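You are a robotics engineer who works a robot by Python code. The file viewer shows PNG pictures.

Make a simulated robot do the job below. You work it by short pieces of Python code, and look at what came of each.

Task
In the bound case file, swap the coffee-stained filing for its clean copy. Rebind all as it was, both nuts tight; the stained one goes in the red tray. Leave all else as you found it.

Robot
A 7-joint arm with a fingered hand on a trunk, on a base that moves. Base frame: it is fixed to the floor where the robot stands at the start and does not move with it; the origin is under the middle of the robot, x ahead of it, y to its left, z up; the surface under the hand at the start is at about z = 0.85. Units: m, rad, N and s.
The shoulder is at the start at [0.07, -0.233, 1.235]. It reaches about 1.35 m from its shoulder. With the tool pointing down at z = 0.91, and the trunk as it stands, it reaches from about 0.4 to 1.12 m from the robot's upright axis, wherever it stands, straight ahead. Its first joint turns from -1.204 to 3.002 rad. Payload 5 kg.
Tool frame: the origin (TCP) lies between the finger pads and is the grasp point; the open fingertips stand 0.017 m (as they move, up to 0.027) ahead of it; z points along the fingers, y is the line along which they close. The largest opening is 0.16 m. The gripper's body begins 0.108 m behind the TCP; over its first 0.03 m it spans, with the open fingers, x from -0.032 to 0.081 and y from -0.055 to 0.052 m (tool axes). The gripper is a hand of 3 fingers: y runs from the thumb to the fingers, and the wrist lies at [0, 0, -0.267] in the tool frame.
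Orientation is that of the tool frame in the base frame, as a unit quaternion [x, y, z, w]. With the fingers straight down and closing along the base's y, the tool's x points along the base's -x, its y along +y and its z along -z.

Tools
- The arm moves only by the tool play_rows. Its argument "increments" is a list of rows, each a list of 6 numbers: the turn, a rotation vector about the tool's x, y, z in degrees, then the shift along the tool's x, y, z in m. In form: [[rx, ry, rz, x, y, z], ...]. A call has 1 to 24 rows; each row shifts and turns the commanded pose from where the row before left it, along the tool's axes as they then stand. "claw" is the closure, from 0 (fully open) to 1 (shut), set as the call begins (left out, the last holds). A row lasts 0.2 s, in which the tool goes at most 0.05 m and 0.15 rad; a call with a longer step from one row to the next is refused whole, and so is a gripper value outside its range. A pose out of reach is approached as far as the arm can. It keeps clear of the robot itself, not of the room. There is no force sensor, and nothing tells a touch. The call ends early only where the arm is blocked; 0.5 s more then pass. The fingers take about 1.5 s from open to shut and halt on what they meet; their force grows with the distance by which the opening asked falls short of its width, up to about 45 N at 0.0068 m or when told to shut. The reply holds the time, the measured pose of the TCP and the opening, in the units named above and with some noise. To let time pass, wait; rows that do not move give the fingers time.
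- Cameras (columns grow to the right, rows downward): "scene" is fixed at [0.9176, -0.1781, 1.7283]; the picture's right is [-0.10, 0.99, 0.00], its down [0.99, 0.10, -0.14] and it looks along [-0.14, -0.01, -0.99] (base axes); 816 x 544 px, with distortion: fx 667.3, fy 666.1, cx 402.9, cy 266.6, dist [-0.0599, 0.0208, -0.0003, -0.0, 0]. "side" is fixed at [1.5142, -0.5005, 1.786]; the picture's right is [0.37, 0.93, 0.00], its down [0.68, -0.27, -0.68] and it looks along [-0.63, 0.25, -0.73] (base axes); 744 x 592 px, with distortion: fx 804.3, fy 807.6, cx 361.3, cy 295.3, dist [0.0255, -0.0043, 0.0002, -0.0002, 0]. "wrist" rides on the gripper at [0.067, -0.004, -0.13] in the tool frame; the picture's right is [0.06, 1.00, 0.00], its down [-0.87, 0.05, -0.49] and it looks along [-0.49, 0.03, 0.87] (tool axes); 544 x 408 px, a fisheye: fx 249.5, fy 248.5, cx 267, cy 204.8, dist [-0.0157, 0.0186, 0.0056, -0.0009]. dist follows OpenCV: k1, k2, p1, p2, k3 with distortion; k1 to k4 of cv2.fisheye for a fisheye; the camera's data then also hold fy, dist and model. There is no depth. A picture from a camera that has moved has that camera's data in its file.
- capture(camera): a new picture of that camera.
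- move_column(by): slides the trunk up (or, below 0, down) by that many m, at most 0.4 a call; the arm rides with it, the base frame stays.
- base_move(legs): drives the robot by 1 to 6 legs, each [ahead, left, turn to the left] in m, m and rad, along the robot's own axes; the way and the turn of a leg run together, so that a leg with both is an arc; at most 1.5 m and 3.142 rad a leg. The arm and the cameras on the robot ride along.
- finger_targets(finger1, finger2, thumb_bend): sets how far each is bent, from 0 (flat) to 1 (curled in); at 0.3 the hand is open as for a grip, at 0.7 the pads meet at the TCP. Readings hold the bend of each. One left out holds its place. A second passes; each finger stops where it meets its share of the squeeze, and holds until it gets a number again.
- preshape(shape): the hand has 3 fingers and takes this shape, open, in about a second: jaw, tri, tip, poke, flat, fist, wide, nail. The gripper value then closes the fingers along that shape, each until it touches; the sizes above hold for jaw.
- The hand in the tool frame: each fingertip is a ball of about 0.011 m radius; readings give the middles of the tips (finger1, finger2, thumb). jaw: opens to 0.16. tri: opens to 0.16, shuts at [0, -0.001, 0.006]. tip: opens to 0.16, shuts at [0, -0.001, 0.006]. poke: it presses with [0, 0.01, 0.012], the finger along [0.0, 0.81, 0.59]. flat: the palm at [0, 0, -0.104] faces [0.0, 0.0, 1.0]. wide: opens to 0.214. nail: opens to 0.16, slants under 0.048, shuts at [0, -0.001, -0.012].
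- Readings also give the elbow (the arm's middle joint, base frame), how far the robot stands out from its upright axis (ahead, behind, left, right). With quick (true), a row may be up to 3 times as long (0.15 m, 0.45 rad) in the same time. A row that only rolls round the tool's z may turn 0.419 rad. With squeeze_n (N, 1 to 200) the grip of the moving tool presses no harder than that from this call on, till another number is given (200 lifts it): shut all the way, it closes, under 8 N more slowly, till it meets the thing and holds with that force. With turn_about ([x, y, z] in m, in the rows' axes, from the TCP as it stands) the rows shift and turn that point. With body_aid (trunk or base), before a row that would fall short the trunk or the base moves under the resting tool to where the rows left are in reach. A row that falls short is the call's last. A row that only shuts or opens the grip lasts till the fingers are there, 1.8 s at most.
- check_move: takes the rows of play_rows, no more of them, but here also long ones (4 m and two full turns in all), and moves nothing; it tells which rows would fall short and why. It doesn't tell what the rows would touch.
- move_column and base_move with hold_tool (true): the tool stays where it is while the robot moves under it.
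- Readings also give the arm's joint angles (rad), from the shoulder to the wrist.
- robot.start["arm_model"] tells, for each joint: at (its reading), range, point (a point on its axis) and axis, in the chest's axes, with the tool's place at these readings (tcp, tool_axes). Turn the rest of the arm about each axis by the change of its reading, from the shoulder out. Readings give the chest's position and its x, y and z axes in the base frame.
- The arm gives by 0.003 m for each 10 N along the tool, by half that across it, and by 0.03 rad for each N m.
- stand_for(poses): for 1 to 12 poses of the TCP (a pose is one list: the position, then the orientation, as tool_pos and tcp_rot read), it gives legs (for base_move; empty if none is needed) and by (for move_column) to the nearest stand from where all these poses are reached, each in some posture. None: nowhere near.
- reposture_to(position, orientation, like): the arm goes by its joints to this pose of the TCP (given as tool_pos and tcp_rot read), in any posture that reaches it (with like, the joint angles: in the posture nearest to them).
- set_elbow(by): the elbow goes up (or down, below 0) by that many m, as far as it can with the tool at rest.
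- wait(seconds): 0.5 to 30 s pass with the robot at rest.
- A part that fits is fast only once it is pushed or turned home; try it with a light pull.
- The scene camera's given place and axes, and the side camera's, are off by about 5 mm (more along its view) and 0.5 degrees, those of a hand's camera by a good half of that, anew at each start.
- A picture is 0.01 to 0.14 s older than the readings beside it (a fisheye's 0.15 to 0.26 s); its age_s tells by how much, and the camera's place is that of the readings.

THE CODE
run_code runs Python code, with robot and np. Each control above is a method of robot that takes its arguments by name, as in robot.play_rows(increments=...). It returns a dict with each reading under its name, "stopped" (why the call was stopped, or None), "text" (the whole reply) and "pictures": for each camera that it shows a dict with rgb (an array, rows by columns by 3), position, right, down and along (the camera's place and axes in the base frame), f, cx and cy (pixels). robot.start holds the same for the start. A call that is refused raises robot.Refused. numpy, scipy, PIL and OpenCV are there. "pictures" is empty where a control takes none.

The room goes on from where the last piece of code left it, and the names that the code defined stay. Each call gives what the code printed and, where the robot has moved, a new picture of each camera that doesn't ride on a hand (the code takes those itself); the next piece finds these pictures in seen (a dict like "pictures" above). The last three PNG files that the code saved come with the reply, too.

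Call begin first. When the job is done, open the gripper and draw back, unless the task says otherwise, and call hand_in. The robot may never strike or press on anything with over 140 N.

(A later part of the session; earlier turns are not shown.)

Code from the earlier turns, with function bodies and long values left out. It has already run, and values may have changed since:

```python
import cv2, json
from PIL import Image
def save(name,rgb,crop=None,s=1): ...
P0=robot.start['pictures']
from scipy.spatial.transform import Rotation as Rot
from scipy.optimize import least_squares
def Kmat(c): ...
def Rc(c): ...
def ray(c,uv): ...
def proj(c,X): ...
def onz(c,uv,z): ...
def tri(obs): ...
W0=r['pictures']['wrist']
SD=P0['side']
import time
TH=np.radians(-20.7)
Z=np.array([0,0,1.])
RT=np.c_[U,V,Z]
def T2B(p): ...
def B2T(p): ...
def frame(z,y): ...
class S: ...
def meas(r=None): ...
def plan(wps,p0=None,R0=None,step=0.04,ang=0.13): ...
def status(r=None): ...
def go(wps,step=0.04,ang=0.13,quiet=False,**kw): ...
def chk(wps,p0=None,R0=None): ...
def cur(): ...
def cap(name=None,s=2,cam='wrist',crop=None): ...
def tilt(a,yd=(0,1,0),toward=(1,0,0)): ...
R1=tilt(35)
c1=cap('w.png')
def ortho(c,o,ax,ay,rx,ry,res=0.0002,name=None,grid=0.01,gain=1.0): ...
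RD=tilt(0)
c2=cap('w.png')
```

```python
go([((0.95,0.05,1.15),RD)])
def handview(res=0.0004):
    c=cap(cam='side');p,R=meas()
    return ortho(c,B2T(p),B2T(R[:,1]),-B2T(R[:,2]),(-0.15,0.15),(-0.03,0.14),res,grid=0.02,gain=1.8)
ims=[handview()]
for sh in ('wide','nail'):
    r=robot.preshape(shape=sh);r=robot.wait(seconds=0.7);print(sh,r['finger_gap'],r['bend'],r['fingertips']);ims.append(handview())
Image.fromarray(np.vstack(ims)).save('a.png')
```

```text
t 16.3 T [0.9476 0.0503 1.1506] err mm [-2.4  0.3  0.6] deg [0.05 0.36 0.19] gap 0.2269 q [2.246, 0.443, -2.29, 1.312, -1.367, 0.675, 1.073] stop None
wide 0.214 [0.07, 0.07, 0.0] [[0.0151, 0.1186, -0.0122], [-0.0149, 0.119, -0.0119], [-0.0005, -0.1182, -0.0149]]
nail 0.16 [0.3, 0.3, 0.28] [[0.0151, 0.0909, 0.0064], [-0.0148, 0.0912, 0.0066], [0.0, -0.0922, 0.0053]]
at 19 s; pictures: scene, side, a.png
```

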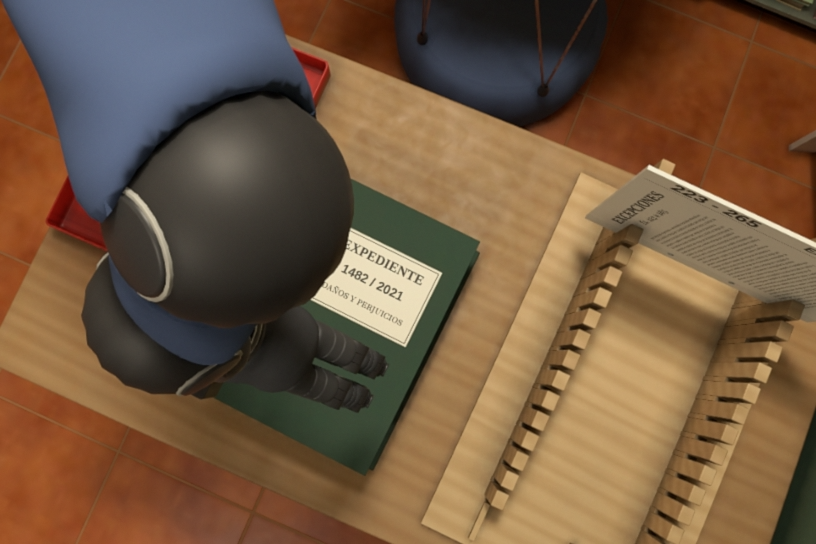

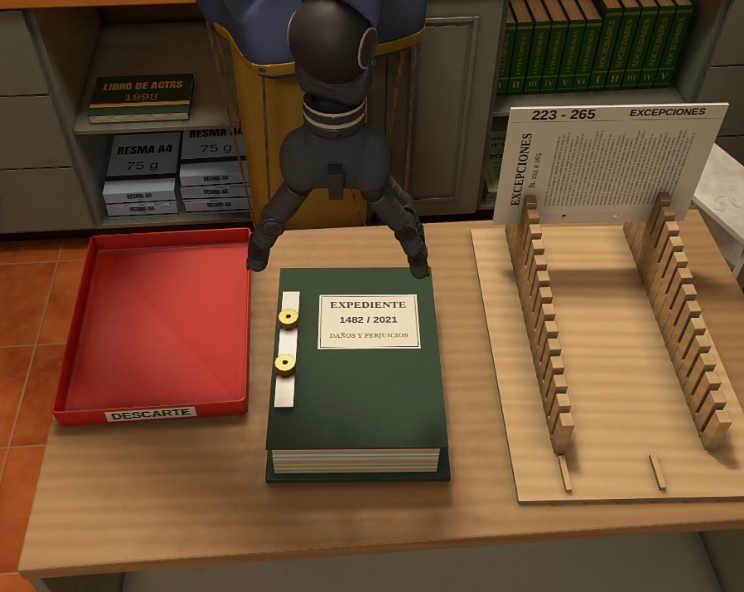

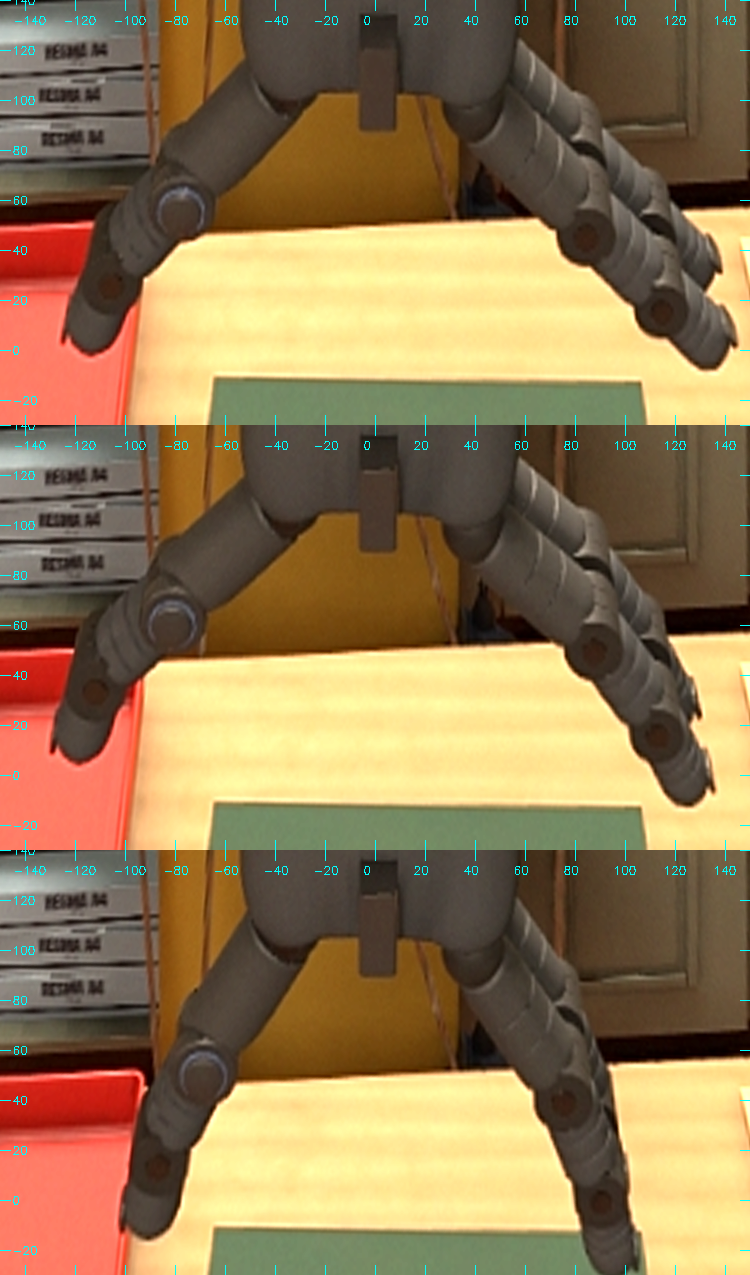

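```python
VIEWS={'w0':W0,'c1':c1,'c2':c2}
robot.preshape(shape='wide')
chk([((0.90,0.1,1.28),RD),((0.90,0.45,1.28),RD)])
go([((0.90,0.1,1.28),RD),((0.90,0.45,1.28),RD)])
robot.wait(seconds=0.5)
VIEWS['r1']=cap('w.png')
```

```text
would fall short: row 2 (row 2: joint 3, 5 at its end (1 is at the shoulder); short by 0.135 m and 0.0 rad; the last pose is in reach with the trunk moved by 0.2 m; with body_aid the robot looks for a place from which the rows are in reach)
fingertips at the last pose, as now bent (base frame): [[1.027, 0.22, 1.293], [1.055, 0.209, 1.293], [0.957, -0.007, 1.298]]
t 23.6 T [0.8966 0.3191 1.2791] err mm [  -3.4 -130.9   -0.9] deg [ 0.02 -0.11  0.08] gap 0.2137 q [2.264, -0.124, -2.529, 0.791, -1.468, 1.175, 0.97] stop None
at 24 s; pictures: scene, side, w.png
```

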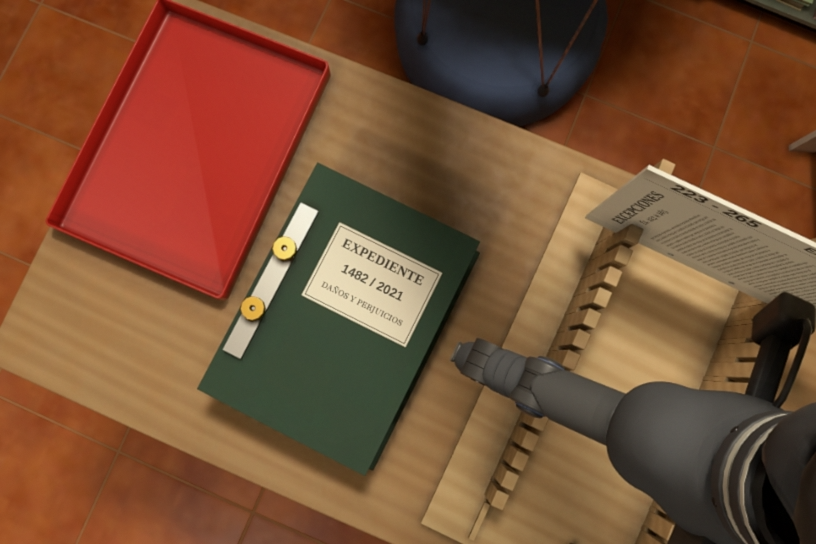

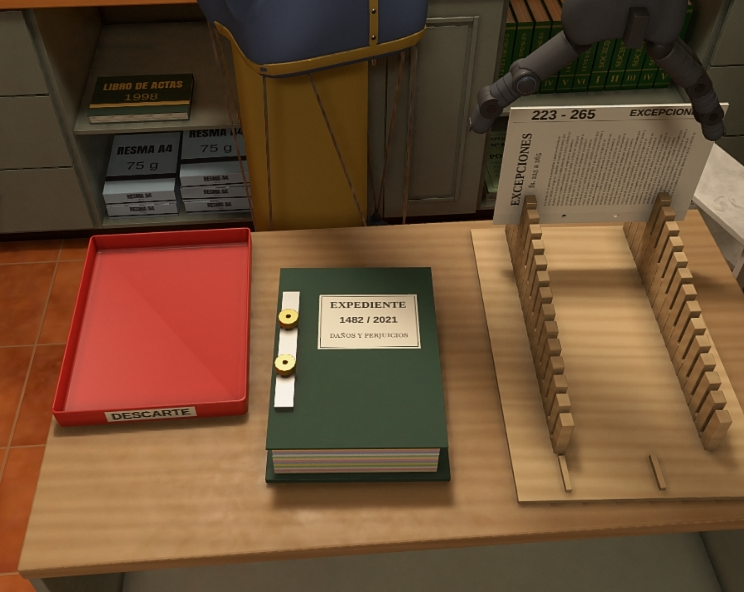

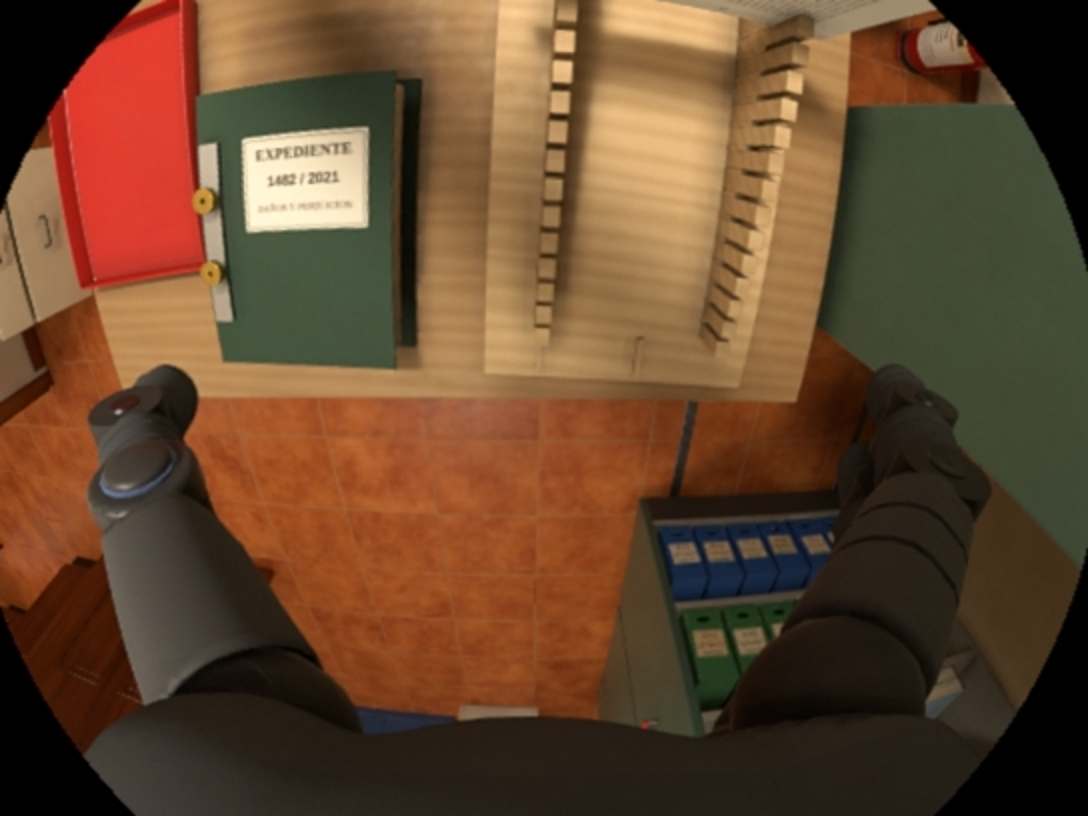

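```python
S.p,S.R=meas();S.R=RD.copy()
r=robot.play_rows(increments=[[0,0,0,0,-0.03,0]]*2);S.last=r;print(r['text']);print(r.keys())
print(B2T(r['tool_pos']),cur())
```

```text
t: 24.9
tool_pos: [0.9296, -0.0754, 1.2783]
tcp_rot: [0.179, 0.984, 0.0, 0.002]
finger_gap: 0.2137
shape: wide
bend: [0.08, 0.08, 0.0]
fingertips: [[0.0147, 0.1181, -0.0119], [-0.0152, 0.1184, -0.0127], [0.0002, -0.1188, -0.0141]]
joint angles: [2.354, 0.014, -2.492, 1.038, -1.29, 1.093, 1.155]
elbow: [0.4884, -0.2186, 1.611]
joints allow a turn about the tool's z of: [1.92, -4.189]
trunk travel left (down, up): [-0.625, 0.315]
robot x, y, heading: [-0.0002, 0.002, -0.001]
stands out: [1.0, 0.28, 0.28, 0.32]
chest position: [0.0047, -0.0031, 1.2354]
chest axes: [[1.0, 0.0006, -0.0046], [-0.0006, 1.0, 0.0025], [0.0046, -0.0025, 1.0]]
dict_keys(['stopped', 'text', 't', 'tool_pos', 'tcp_rot', 'finger_gap', 'shape', 'bend', 'fingertips', 'joint angles', 'elbow', "joints allow a turn about the tool's z of", 'trunk travel left (down, up)', 'robot x, y, heading', 'stands out', 'chest position', 'chest axes', 'pictures'])
[0.8962 0.2581 1.2783] [0.8966 0.3191 1.2791]
at 25 s; pictures: scene, side
```

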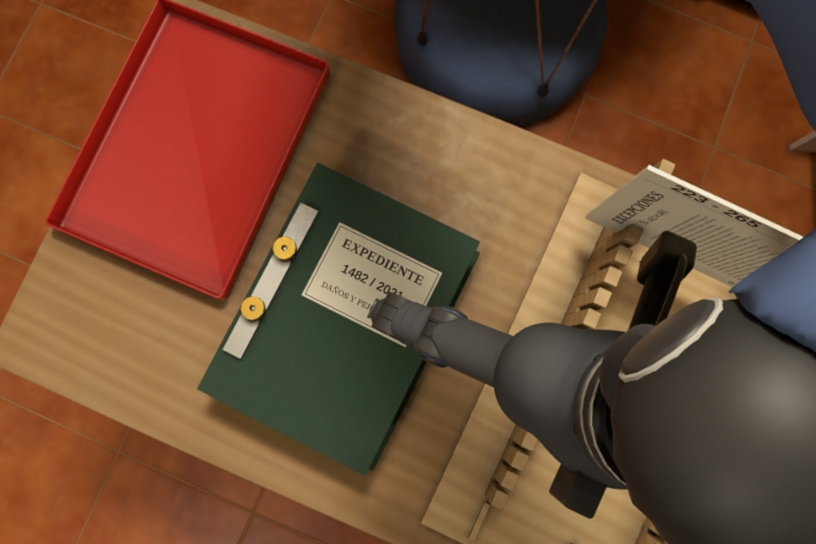

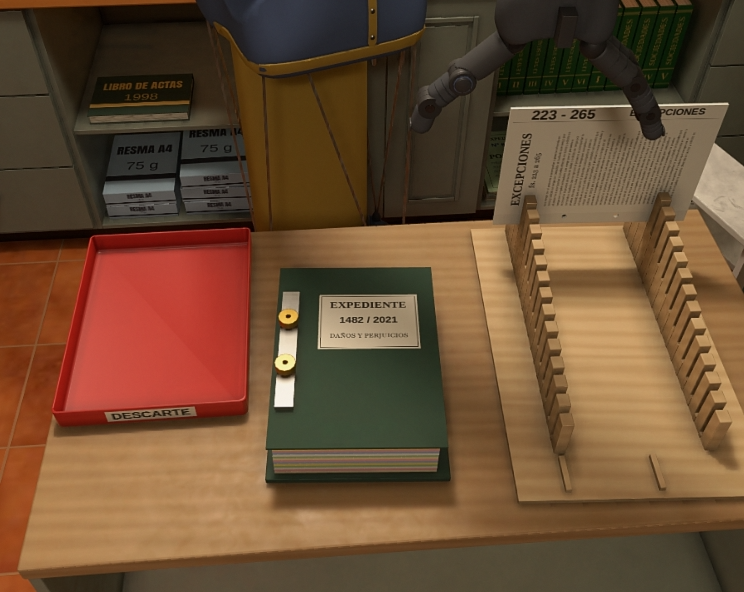

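```python
def go(wps,step=0.04,ang=0.13,quiet=False,tol=0.008,**kw):
    "wps: list of (pos in table frame, R base or None)"
    rows,poses=plan([(T2B(p),R) for p,R in wps],step=step,ang=ang)
    for i in range(0,len(rows),24):
        r=robot.play_rows(increments=rows[i:i+24],**kw);S.last=r
        S.p,S.R=poses[min(i+24,len(rows))-1]
        p,R=meas(r)
        if r['stopped'] or 'short' in r['text'] or np.linalg.norm(p-S.p)>tol or Rot.from_matrix(R.T@S.R).magnitude()>0.06:
            print('STOPPED/SHORT',r['text']);status(r);S.p,S.R=meas(r);raise RuntimeError('move ended early')
    if not quiet: status()
    return True
def measR():
    c=cap();return c
def yaw(a,R=None): return Rot.from_rotvec([0,0,np.radians(a)]).as_matrix()@(RD if R is None else R)
S.p=meas()[0]
go([((0.88,0.07,1.2),RD)])
r=robot.move_column(by=0.12,hold_tool=True);S.last=r;status()
robot.preshape(shape='jaw')
def view(name,p,R,sv=None,via=None):
    go(([via] if via else [])+[(p,R)]);robot.wait(seconds=0.6);VIEWS[name]=cap(sv)
view('k0',(0.93,0.06,1.03),RD)
print(S.last["joints allow a turn about the tool's z of"] if "joints allow a turn about the tool's z of" in S.last else '')
view('k1',(0.88,0.17,1.03),yaw(-90),'a.png')
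view('k2',(0.88,-0.04,1.03),yaw(90),'b.png',via=((0.88,0.06,1.05),RD))
```

```text
t 27.3 T [0.882  0.0684 1.2035] err mm [ 2.  -1.6  3.5] deg [ 0.15 -0.2  -0.03] gap 0.2137 q [2.433, 0.391, -2.431, 1.487, -1.203, 0.803, 1.26] stop None
t 29.7 T [0.8821 0.0702 1.2019] err mm [2.1 0.2 1.9] deg [ 0.15 -0.2   0.08] gap 0.2137 q [2.313, 0.45, -2.412, 1.59, -1.093, 0.635, 1.375] stop None
t 32.8 T [0.9345 0.0611 1.0331] err mm [4.5 1.1 3.1] deg [ 0.15 -0.2  -0.03] gap 0.1595 q [1.977, 0.529, -2.222, 1.464, -1.169, 0.382, 1.26] stop None
[1.745, -4.363]
t 37.1 T [0.8829 0.1705 1.0334] err mm [2.9 0.5 3.4] deg [ 0.09 -0.48 -0.24] gap 0.1595 q [1.859, 0.443, -1.986, 1.457, -1.307, 0.276, 2.932] stop None
t 43.9 T [ 0.8837 -0.0384  1.0335] err mm [3.7 1.6 3.5] deg [ 0.09 -0.07  0.08] gap 0.1595 q [2.04, 0.723, -2.243, 1.682, -1.185, 0.298, -0.309] stop None
at 45 s; pictures: scene, side, a.png, b.png
```

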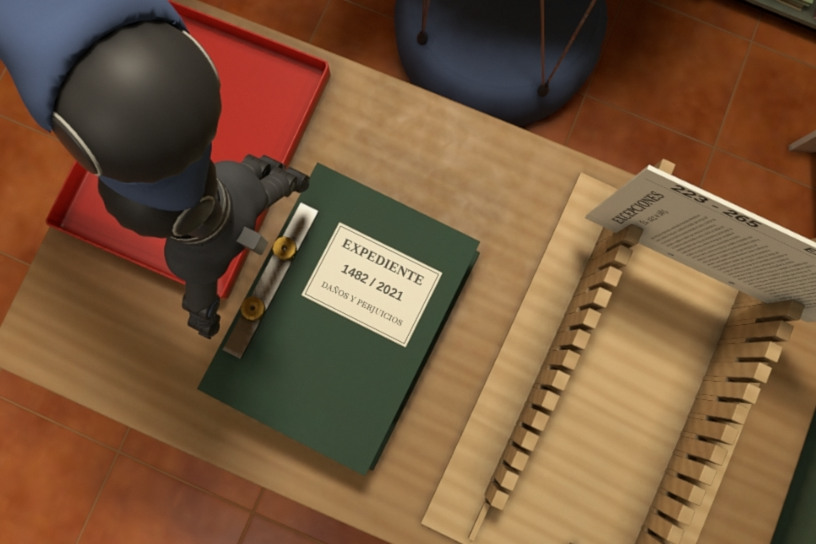

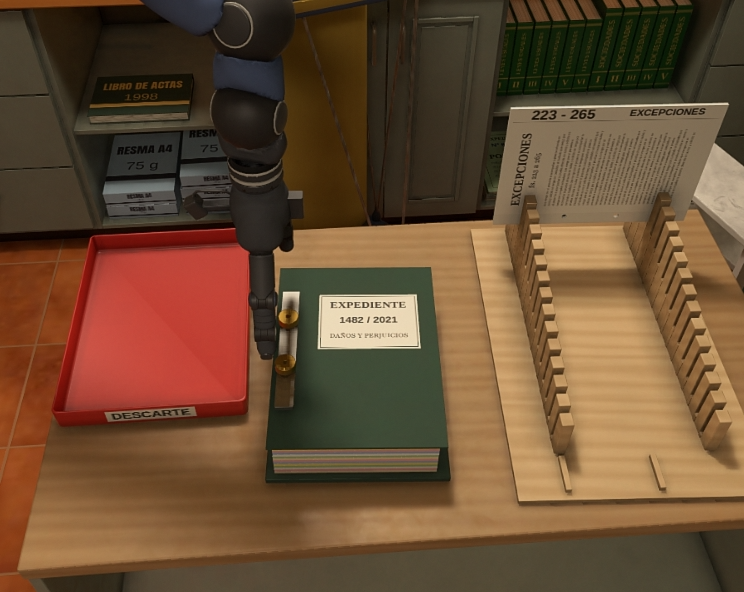

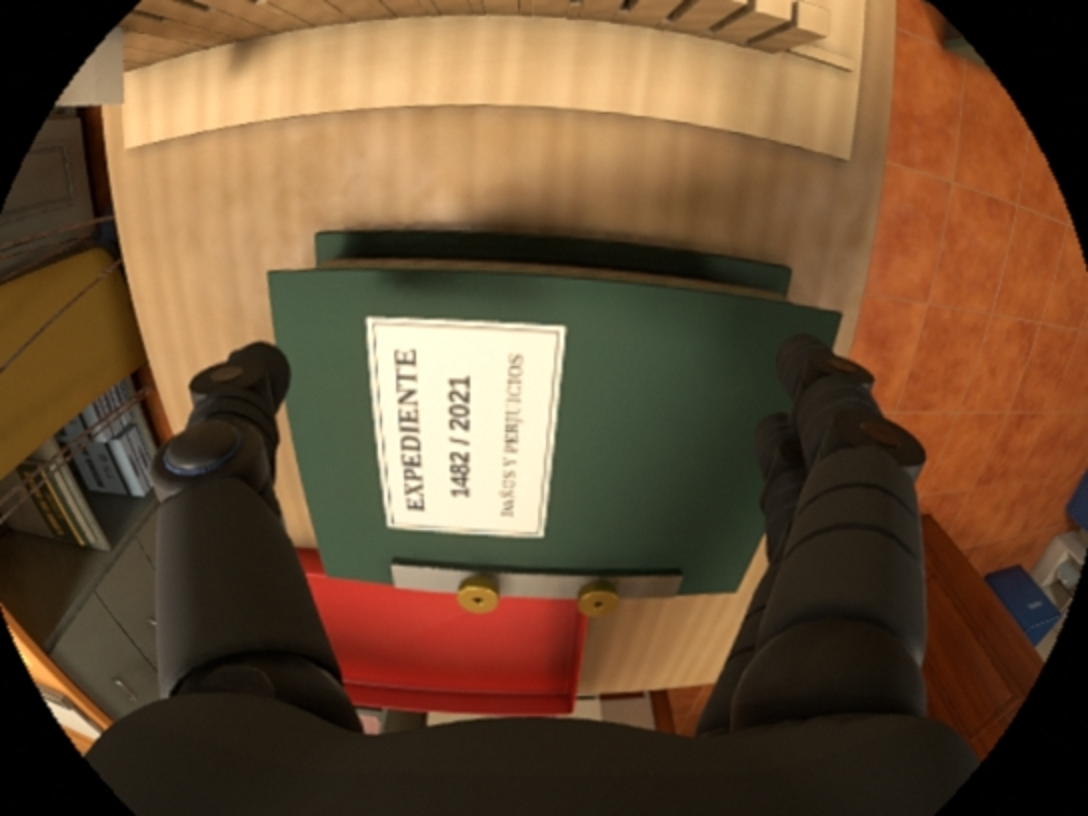

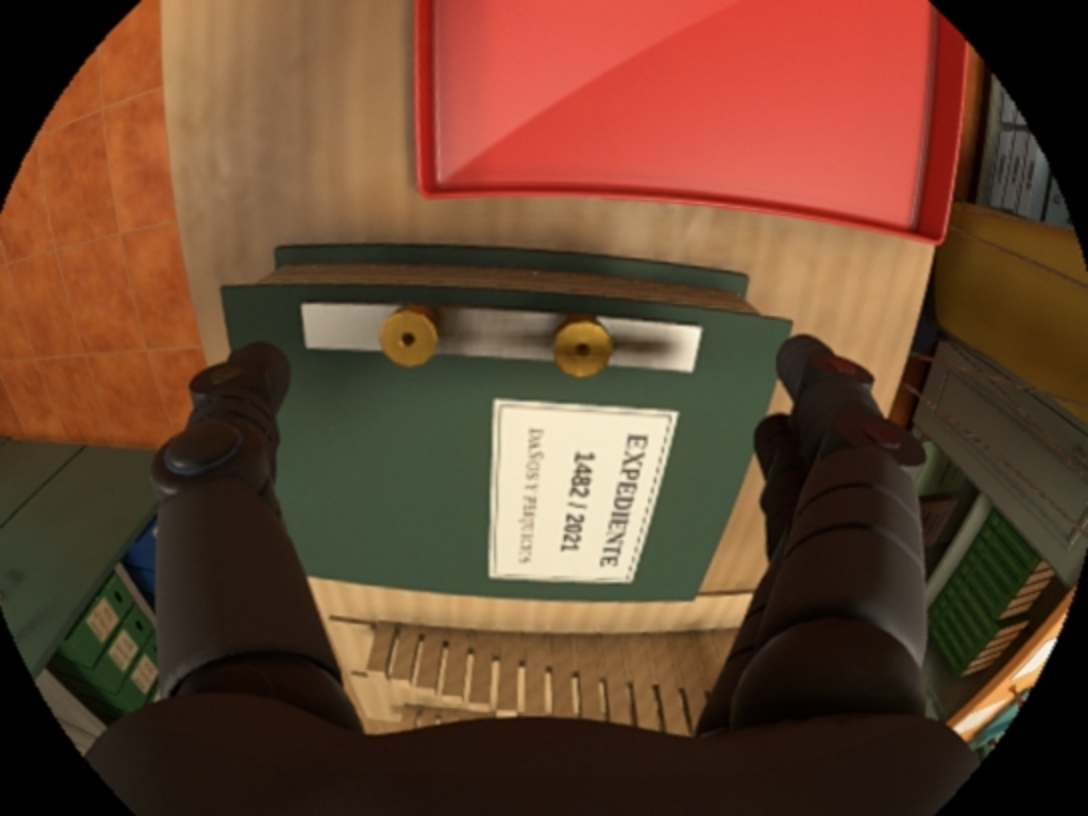

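```python
def fix(p,R=None,n=2,quiet=True,ptol=0.0004,**kw):
    "closed-loop correction in free air"
    R=S.R if R is None else R
    for i in range(n):
        c=cap();pm,_=meas();Rm=toolR(c)
        if np.linalg.norm(pm-T2B(p))<ptol and Rot.from_matrix(Rm.T@R).magnitude()<0.002: S.p,S.R=T2B(p),R.copy();break
        S.p,S.R=pm,Rm
        go([(p,R)],quiet=True,**kw)
    if not quiet: status()
# nominal camera axes in the tool frame, from many readings
Rs=[meas(v['r'])[1].T@Rc(v).T for k,v in VIEWS.items() if 'r' in v];ps=[meas(v['r'])[1].T@(v['position']-meas(v['r'])[0]) for k,v in VIEWS.items() if 'r' in v]
RCT=Rot.from_matrix(Rs).mean().as_matrix();PCT=np.mean(ps,0);print(RCT,PCT,np.std(ps,0),[round(np.degrees(Rot.from_matrix(RCT.T@x).magnitude()),3) for x in Rs])
def toolR(c): return Rot.from_matrix(Rc(c).T@RCT.T).as_matrix()
view('k3',(0.90,-0.07,0.985),tilt(35,(-1,0,0),(0,1,0)),'a.png',via=((0.9,-0.07,1.03),tilt(35,(-1,0,0),(0,1,0))))
go([((0.88,0.0,1.06),yaw(90)),((0.88,0.08,1.06),RD)])
Rf=tilt(22,(1,0,0),(0,-1,0))
chk([((0.88,0.15,1.06),yaw(-80)),((0.9,0.22,1.0),Rf)])
```

```text
Traceback (most recent call last):
  File "code11", line 12, in <module>
    Rs=[meas(v['r'])[1].T@Rc(v).T for k,v in VIEWS.items() if 'r' in v];ps=[meas(v['r'])[1].T@(v['position']-meas(v['r'])[0]) for k,v in VIEWS.items() if 'r' in v]
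        ~~~~^^^^^^^^
  File "code3", line 16, in meas
    return np.array(r['tool_pos']),Rot.from_quat(r['tcp_rot']).as_matrix()
                    ~^^^^^^^^^^^^
KeyError: 'tool_pos'
at 45 s; pictures: none, as the robot has not moved
```

```python
PAIRS=[]
def cap(name=None,s=2,cam='wrist',crop=None,w=0.5):
    if w: S.last=robot.wait(seconds=w)
    r=robot.capture(camera=cam);c=r['pictures'][cam];c['r']=S.last
    if cam=='wrist' and w: PAIRS.append((c['position'],Rc(c),meas()))
    if name: save(name,c['rgb'],crop,s)
    return c
def view(name,p,R,sv=None,via=None):
    go(([via] if via else [])+[(p,R)]);VIEWS[name]=cap(sv,w=0.6)
cap()
view('k3',(0.90,-0.07,0.985),tilt(35,(-1,0,0),(0,1,0)),'a.png',via=((0.9,-0.07,1.03),tilt(35,(-1,0,0),(0,1,0))))
view('k4',(0.88,0.0,1.06),yaw(45),via=((0.9,-0.07,1.03),None))
view('k5',(0.88,0.08,1.06),yaw(-40))
Rf=tilt(22,(1,0,0),(0,-1,0))
chk([((0.88,0.15,1.06),yaw(-80)),((0.9,0.22,1.0),Rf)])
def calc_ct():
    global RCT,PCT
    Rs=[m[1].T@R.T for p,R,m in PAIRS];ps=[m[1].T@(p-m[0]) for p,R,m in PAIRS]
    RCT=Rot.from_matrix(Rs).mean().as_matrix();PCT=np.mean(ps,0);print(RCT,PCT,np.std(ps,0),[round(np.degrees(Rot.from_matrix(RCT.T@x).magnitude()),3) for x in Rs])
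calc_ct()
```

```text
t 47.5 T [ 0.9036 -0.0678  0.9882] err mm [3.6 2.2 3.2] deg [ 0.06 -0.51  0.12] gap 0.1595 q [1.817, 1.103, -2.061, 1.686, -0.763, 0.408, -0.517] stop None
t 50.7 T [ 0.8843 -0.0003  1.063 ] err mm [ 4.3 -0.3  3. ] deg [-0.03 -0.16  0.19] gap 0.1595 q [1.986, 0.696, -2.084, 1.641, -1.312, 0.286, 0.476] stop None
t 54.7 T [0.8844 0.0814 1.0643] err mm [4.4 1.4 4.3] deg [-0.08 -0.45 -0.07] gap 0.1595 q [1.969, 0.565, -2.082, 1.576, -1.281, 0.319, 2.033] stop None
every row is in reach
fingertips at the last pose, as now bent (base frame): [[1.012, -0.134, 0.993], [1.002, -0.16, 1.004], [0.837, -0.083, 0.998]]
[[ 0.0618 -0.8695 -0.49  ]
 [ 0.9981  0.0538  0.0304]
 [-0.     -0.4909  0.8712]] [ 0.0673 -0.0033 -0.1302] [0.0007 0.0008 0.0004] [np.float64(0.072), np.float64(0.237), np.float64(0.124), np.float64(0.073)]
at 55 s; pictures: scene, side, a.png
```

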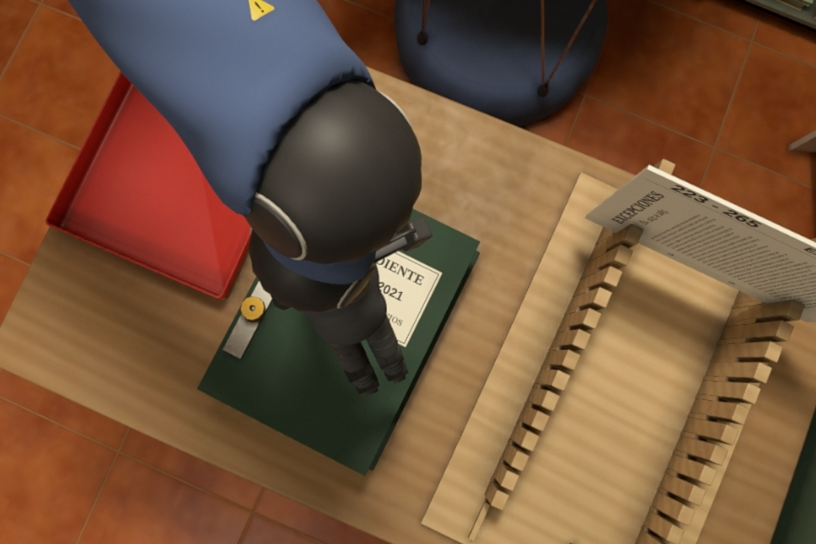

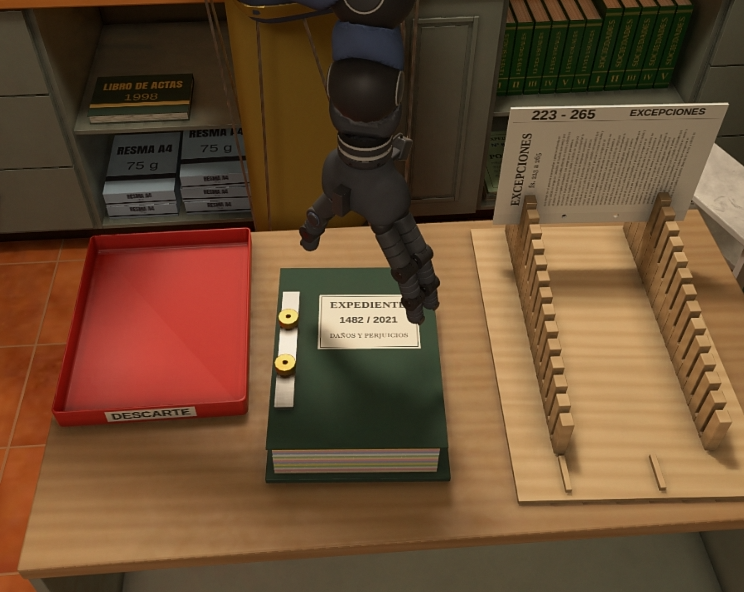

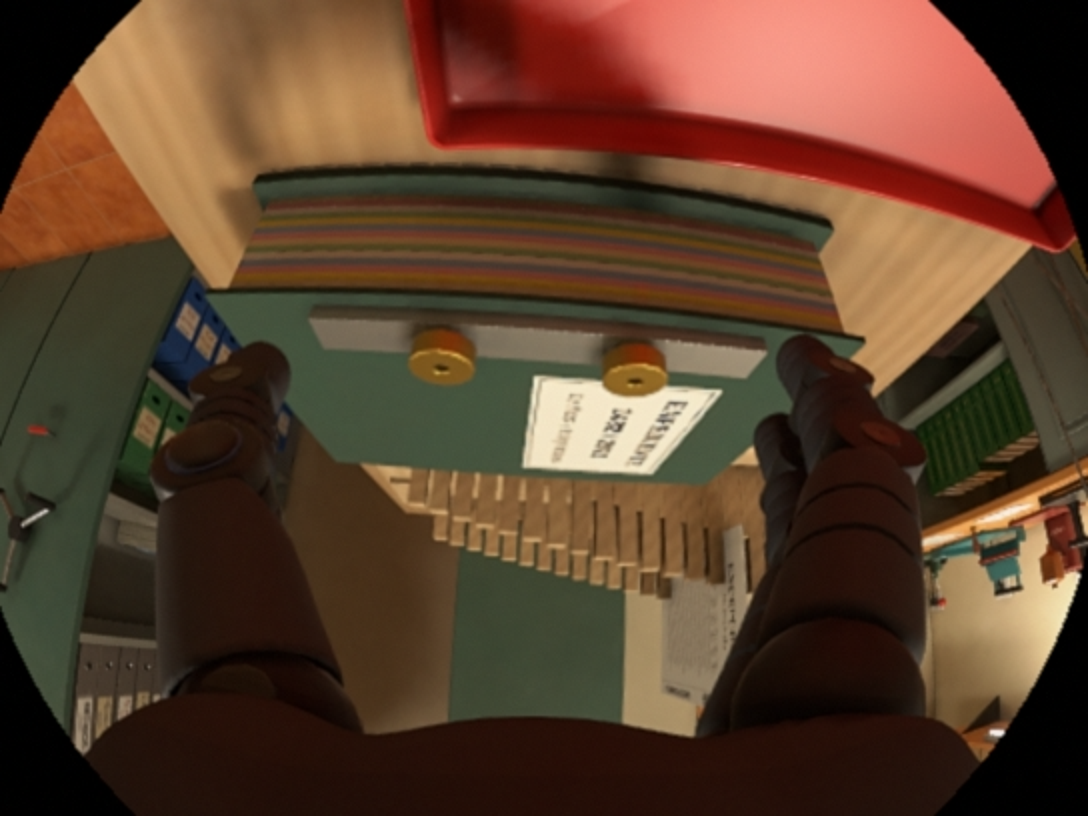

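```python
view('k6',(0.9,0.22,1.0),Rf,'a.png',via=((0.88,0.15,1.06),yaw(-80)))
go([((0.88,0.15,1.06),yaw(-80))])
view('k7',(0.85,0.03,1.0),RD,via=((0.85,0.03,1.06),RD))
view('k8',(0.98,0.10,1.0),RD)
ims=[ortho(VIEWS[k],(0,0,0.933),(0,1,0),(-1,0,0),(-0.07,0.21),(-1.08,-0.72),0.001,grid=0.04) for k in VIEWS]
print(list(VIEWS))
while len(ims)%5: ims.append(ims[0]*0)
Image.fromarray(np.vstack([np.hstack(ims[i:i+5]) for i in range(0,len(ims),5)])).save('b.png')
```

```text
t 58.0 T [0.9057 0.2194 1.0038] err mm [ 5.7 -0.6  3.8] deg [ 0.29 -0.38  0.13] gap 0.1595 q [1.843, 0.009, -2.32, 1.025, -1.468, 0.501, 2.782] stop None
t 60.5 T [0.8827 0.1489 1.0637] err mm [ 2.7 -1.1  3.7] deg [ 0.23 -0.53 -0.17] gap 0.1595 q [1.991, 0.436, -2.152, 1.51, -1.196, 0.389, 2.801] stop None
t 64.3 T [0.8549 0.0315 1.0013] err mm [4.9 1.5 1.3] deg [ 0.11  0.02 -0.39] gap 0.1595 q [1.977, 0.637, -2.201, 1.707, -1.152, 0.264, 1.391] stop None
t 66.3 T [0.9814 0.1001 1.002 ] err mm [1.4 0.1 2. ] deg [ 0.09  0.13 -0.28] gap 0.1595 q [1.89, 0.419, -2.231, 1.246, -1.154, 0.435, 1.19] stop None
['w0', 'c1', 'c2', 'r1', 'k0', 'k1', 'k2', 'k3', 'k4', 'k5', 'k6', 'k7', 'k8']
at 67 s; pictures: scene, side, a.png, b.png
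```

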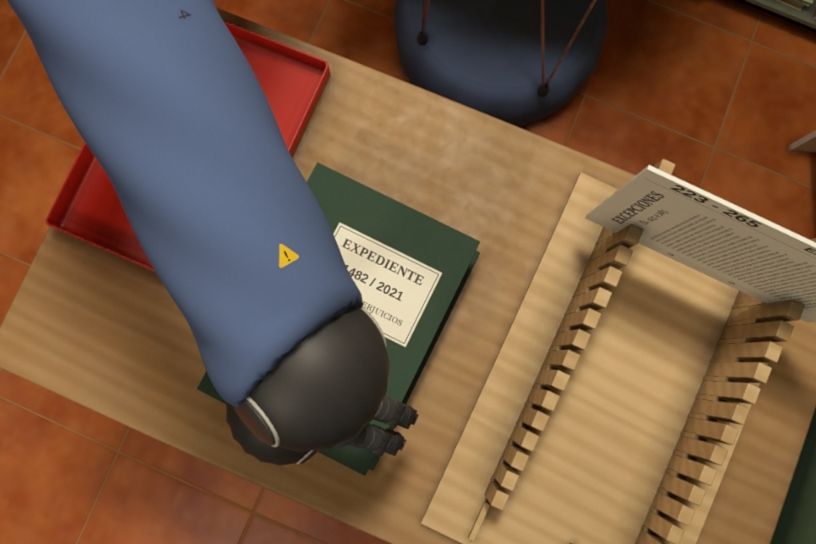

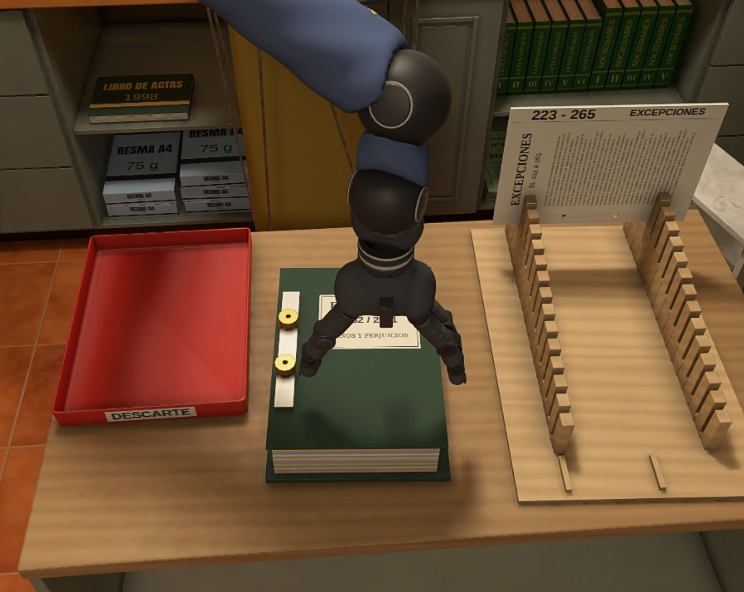

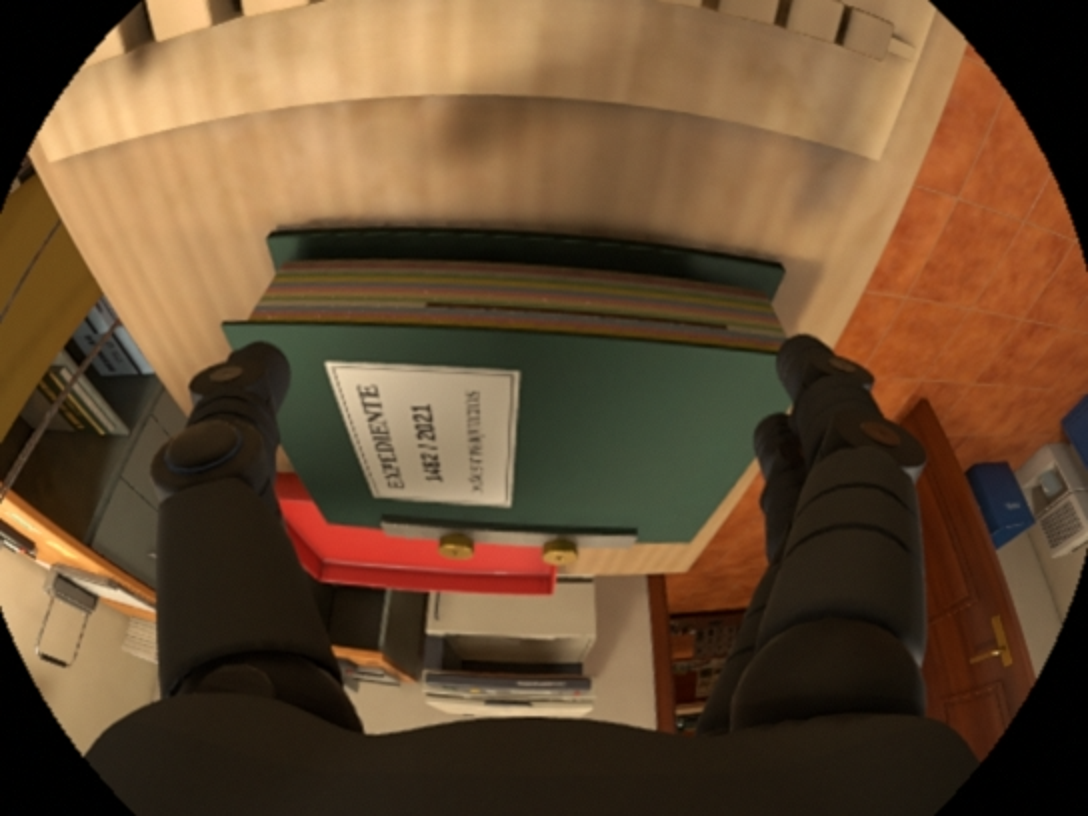

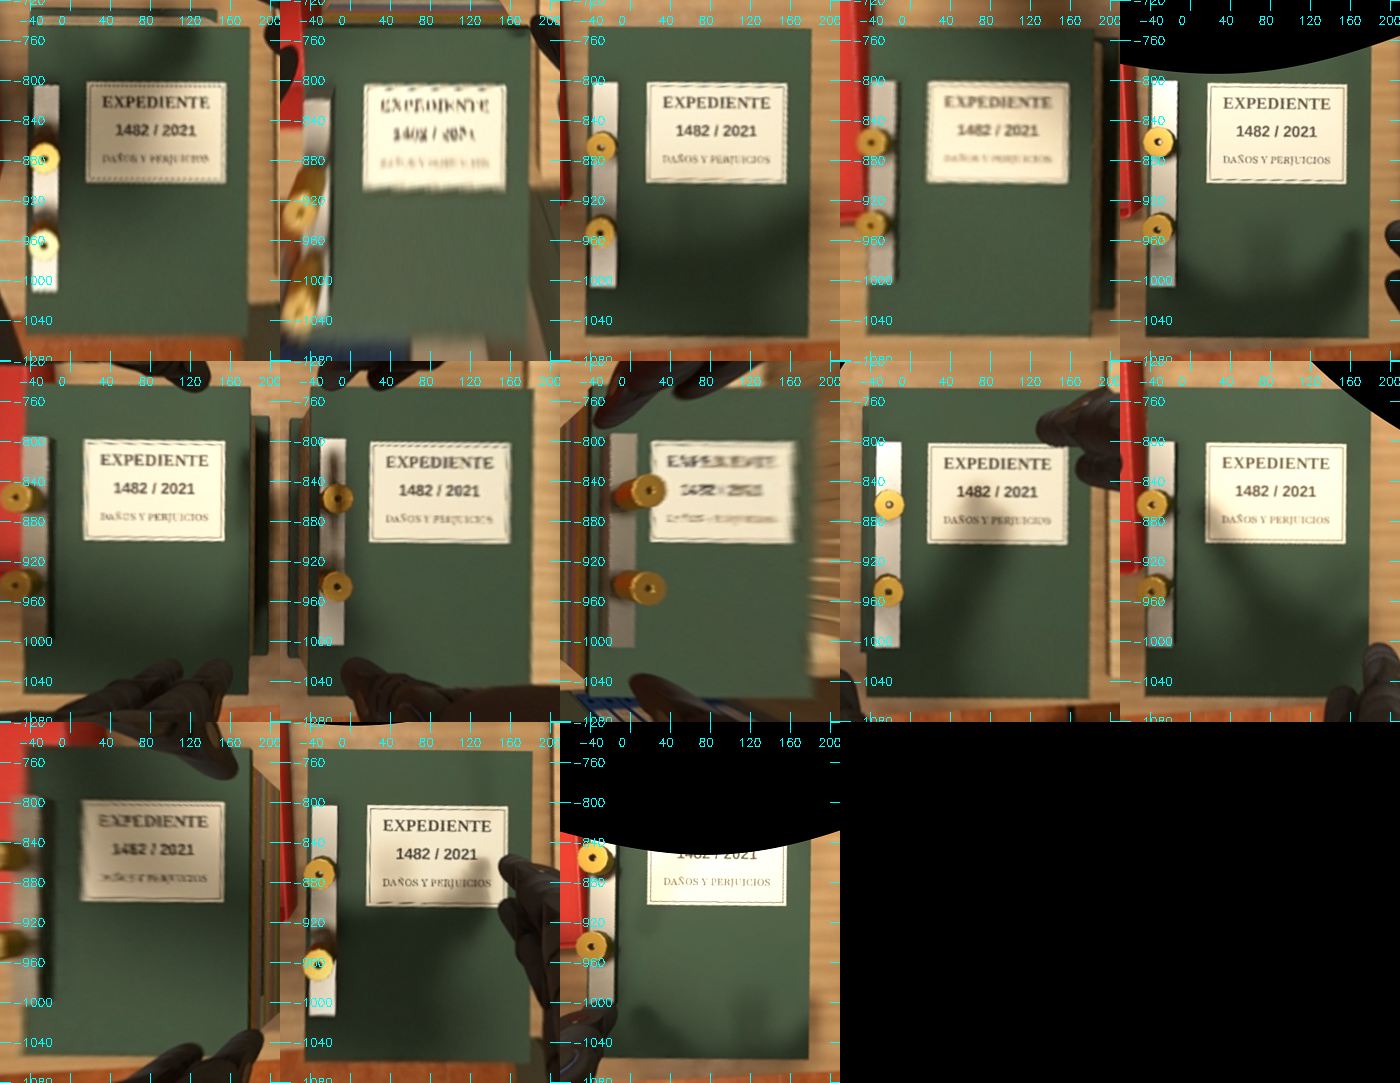

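```python
from scipy.ndimage import map_coordinates,gaussian_filter1d
def corr(c,x):
    d=dict(c);R=Rc(c).T;R2=R@Rot.from_rotvec(x[3:6]).as_matrix()
    d['position']=np.array(c['position'])+R@x[:3];d['right'],d['down'],d['along']=R2.T;return d
def edge_obs(c,A,B,n=16,rng=4,minstr=6,t0=0.08,t1=0.92,sign=0):
    A=T2B(A);B=T2B(B);ts=np.linspace(t0,t1,n);P=A+ts[:,None]*(B-A)
    uv=proj(c,P);tg=proj(c,P+(B-A)*1e-3)-uv;tg/=np.linalg.norm(tg,axis=1)[:,None];nm=np.c_[-tg[:,1],tg[:,0]]
    im=c['rgb'].astype(float);H,Wd=im.shape[:2];s=np.arange(-rng-2,rng+2.01,0.25);out=[]
    for p,t,m in zip(uv,tg,nm):
        if not(6<p[0]<Wd-6 and 6<p[1]<H-6): continue
        if c.get('model')=='fisheye' and np.hypot(p[0]-c['cx'],p[1]-c['cy'])>265: continue
        prof=0
        for k in (-2,-1,0,1,2):
            q=p+k*t+s[:,None]*m;prof=prof+np.stack([map_coordinates(im[...,j],[q[:,1],q[:,0]],order=1) for j in range(3)],1)/5
        g=gaussian_filter1d(prof,2.5,axis=0,order=1)*4
        mag=np.linalg.norm(g,axis=1)/1.73
        if sign: mag=np.where(g.sum(1)*sign>0,mag,0)
        mm=mag.copy();mm[:8]=0;mm[-8:]=0;i=mm.argmax()
        if mag[i]<minstr or i<=8 or i>=len(s)-9: continue
        den=mag[i-1]-2*mag[i]+mag[i+1];o=0.5*(mag[i-1]-mag[i+1])/den if den<0 else 0
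        out.append(p+(s[i]+o*0.25)*m)
    return np.array(out).reshape(-1,2)
def camray(c,uv): return ray(c,uv)@Rc(c).T
def lres(c,dc,A,B):
    A=T2B(A);B=T2B(B);n=np.cross(A-c['position'],B-c['position']);n/=np.linalg.norm(n)
    return (dc@Rc(c))@n*c['f']
def rect(cu,cv_,L,Wd,yw,z):
    a=np.array([np.cos(yw),np.sin(yw),0]);b=np.array([-a[1],a[0],0]);o=np.array([cu,cv_,z])
    return [o-a*L/2-b*Wd/2,o+a*L/2-b*Wd/2,o+a*L/2+b*Wd/2,o-a*L/2+b*Wd/2]
def away(c,C,i):
    A,B=C[i],C[(i+1)%4];out=np.cross(B-A,[0,0,1]);out/=np.linalg.norm(out)
    return (B2T(c['position'])-A)@out<0.004
SC=seen['scene'] if False else P0['scene']
CAMS=dict(VIEWS);CAMS['scene']=P0['scene'];CAMS['side']=P0['side']
names=list(CAMS)
def objs(g):
    return {'cover':rect(g[0],g[1],g[2],g[3],g[4],g[5]),'label':rect(g[6],g[7],g[8],g[9],g[4],g[5]+0.0003),'bar':rect(g[10],g[11],g[12],g[13],g[14],g[15]),'board':rect(g[16],g[17],0.51,0.33,g[18],g[19])}
g0=np.array([0.901,0.068,0.307,0.222,0,0.933, 0.852,0.087,0.1,0.14, 0.902,-0.023,0.2,0.025,0,0.939, 0.838,0.434,0,0.858])
def unpack(x):
    g=x[:20];cw=x[20:26];cs=x[26:32];cd=x[32:38];pv=x[38:].reshape(-1,6);cams={}
    for i,k in enumerate(names):
        cams[k]=corr(CAMS[k],cs) if k=='scene' else corr(CAMS[k],cd) if k=='side' else corr(CAMS[k],cw+pv[i])
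    return objs(g),cams
x=np.r_[g0,np.zeros(18+6*(len(names)-2))]
def collect(x,rng):
    O,cams=unpack(x);obs=[]
    for k,c in cams.items():
        for on,C in O.items():
            for i in range(4):
                if on=='board' and i!=0: continue
                if on!='label' and not away(c,C,i) and not (on=='board' and abs(B2T(c['position'])[1]-0.27)<0.07): continue
                if on=='bar' and i in(0,2): e=np.vstack([edge_obs(c,C[i],C[(i+1)%4],4,rng,10,0.04,0.16),edge_obs(c,C[i],C[(i+1)%4],4,rng,10,0.84,0.96)])
                else: e=edge_obs(c,C[i],C[(i+1)%4],4 if on=='bar' else 12,rng,10,*((0.25,0.75) if on=='bar' else (0.08,0.92)))
                if len(e)>=3: obs.append((k,on,i,camray(c,e)))
    return obs
def resid(x,obs):
    O,cams=unpack(x);r=[lres(cams[k],dc,O[on][i],O[on][(i+1)%4])/0.4 for k,on,i,dc in obs]
    r=np.concatenate(r);r=np.sign(r)*np.sqrt(2*np.log1p(r**2/2))
    pri=np.r_[(x[:20]-g0)/0.02,x[20:23]/0.003,x[23:26]/0.006,x[26:29]/0.006,x[29:32]/0.009,x[32:35]/0.006,x[35:38]/0.009,(x[38:].reshape(-1,6)/np.array([.0004]*3+[.0012]*3)).ravel()]
    return np.r_[r,pri*2]
t=time.time()
for rng in (6,4,2.5,2):
    obs=collect(x,rng);sol=least_squares(resid,x,args=(obs,),x_scale=0.001,max_nfev=12);x=sol.x;print(rng,sum(len(o[3]) for o in obs),sol.cost,time.time()-t)
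print(x[:20]);print('wrist',x[20:26]);print(x[26:38]);print(np.round(x[38:].reshape(-1,6)*1000,2))
O,cams=unpack(x)
print({k:round(float(np.median(np.abs(np.concatenate([lres(cams[k],dc,O[on][i],O[on][(i+1)%4]) for kk,on,i,dc in obs if kk==k])))),2) for k in names})
```

```text
6 1416 685.7520598330528 10.5574369430542
4 1377 408.05459347101623 18.0502667427063
2.5 1366 266.80286072722436 25.58767318725586
2 1371 242.63790013945388 30.438544273376465
[ 0.8997  0.0686  0.3106  0.2241 -0.0045  0.9329  0.8501  0.0865  0.1007  0.1406  0.8995 -0.0239  0.1995  0.0244 -0.0044  0.9412  0.838   0.4336  0.0132
  0.8601]
wrist [ 0.0001 -0.0016 -0.0018  0.0009  0.0029 -0.0039]
[ 0.0019 -0.0012 -0.0045  0.0034  0.0046  0.0028 -0.0015  0.0027  0.0032  0.0008 -0.0012 -0.0005]
[[ 0.01  0.3  -0.2  -1.07  0.27  0.18]
 [ 0.79 -0.08  0.15  0.22  2.16  0.65]
 [-0.14  0.12  0.08 -0.61 -0.4  -0.26]
 [-0.23 -0.01 -0.22  0.32 -1.3  -0.46]
 [-0.11 -0.04 -0.38  0.68  0.12 -0.07]
 [ 0.13 -0.17  0.16  0.82  0.44  0.25]
 [-0.02 -0.21 -0.05  0.21 -0.08 -0.23]
 [-0.04  0.13 -0.13 -0.77  0.14  0.08]
 [ 0.15  0.26  0.26 -0.87  0.32  0.01]
 [-0.4   0.15  0.09 -0.61 -0.96 -0.06]
 [ 0.02 -0.02 -0.04  0.07 -0.18  0.26]
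 [-0.22 -0.78  0.8   1.64 -0.28 -0.53]
 [ 0.06  0.32 -0.55 -0.   -0.14  0.02]]
{'w0': 0.11, 'c1': 0.21, 'c2': 0.09, 'r1': 0.16, 'k0': 0.11, 'k1': 0.11, 'k2': 0.13, 'k3': 0.13, 'k4': 0.08, 'k5': 0.1, 'k6': 0.1, 'k7': 0.19, 'k8': 0.16, 'scene': 0.06, 'side': 0.13}
at 67 s; pictures: none, as the robot has not moved
```

```python
CW,CS,CD=x[20:26].copy(),x[26:32].copy(),x[32:38].copy()
G=x[:20].copy();oldRT=RT.copy()
TH=TH+G[4];U=np.array([np.cos(TH),np.sin(TH),0]);V=np.array([-np.sin(TH),np.cos(TH),0]);RT=np.c_[U,V,Z]
RD=tilt(0)
for nm,i,zz in (('cover',0,5),('label',6,5),('bar',10,15)): print(nm,B2T(oldRT@np.array([G[i],G[i+1],G[zz]])))
print('board edge',B2T(oldRT@O['board'][0]),B2T(oldRT@O['board'][1]))
CV=dict(cams)
def cc(c,cam):
    d=corr(c,{'wrist':CW,'scene':CS,'side':CD}[cam]);d['raw']=c;return d
def cap(name=None,s=2,cam='wrist',crop=None,w=0.5):
    if w: S.last=robot.wait(seconds=w)
    r=robot.capture(camera=cam);c=r['pictures'][cam];c['r']=S.last
    if cam=='wrist' and w: PAIRS.append((c['position'],Rc(c),meas()))
    if name: save(name,c['rgb'],crop,s)
    return cc(c,cam)
calc_ct()
ims=[ortho(CV[k],(0,0,0.957),(0,1,0),(-1,0,0),(-0.05,0.01),(-0.97,-0.83),0.0002) for k in ('k0','k2','k3','k4','scene')]
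Image.fromarray(np.hstack(ims)).save('a.png')
ims=[ortho(CV['k3'],(0,-0.0349,0),(1,0,0),(0,0,1),(0.73,1.07),(0.84,0.98),0.00025,gain=1.5),ortho(CV['k6'],(0,0.175,0),(1,0,0),(0,0,1),(0.73,1.07),(0.84,0.96),0.00025,gain=2)]
Image.fromarray(np.vstack(ims)).save('b.png')
ortho(CV['c1'],(0.751,0,0),(0,1,0),(0,0,1),(-0.06,0.2),(0.84,0.95),0.0002,'c.png',gain=1.3);
```

```text
cover [0.8994 0.0726 0.9329]
label [0.8497 0.0903 0.9329]
bar [ 0.8996 -0.0199  0.9412]
board edge [0.584  0.2678 0.8601] [1.0939 0.2768 0.8601]
[[ 0.0617 -0.8695 -0.4901]
 [ 0.9981  0.0536  0.0306]
 [-0.0003 -0.4911  0.8711]] [ 0.0672 -0.0035 -0.1301] [0.001  0.0009 0.0011] [np.float64(0.088), np.float64(0.228), np.float64(0.135), np.float64(0.075), np.float64(0.197), np.float64(0.126), np.float64(0.106)]
at 67 s; pictures: a.png, b.png, c.png
```

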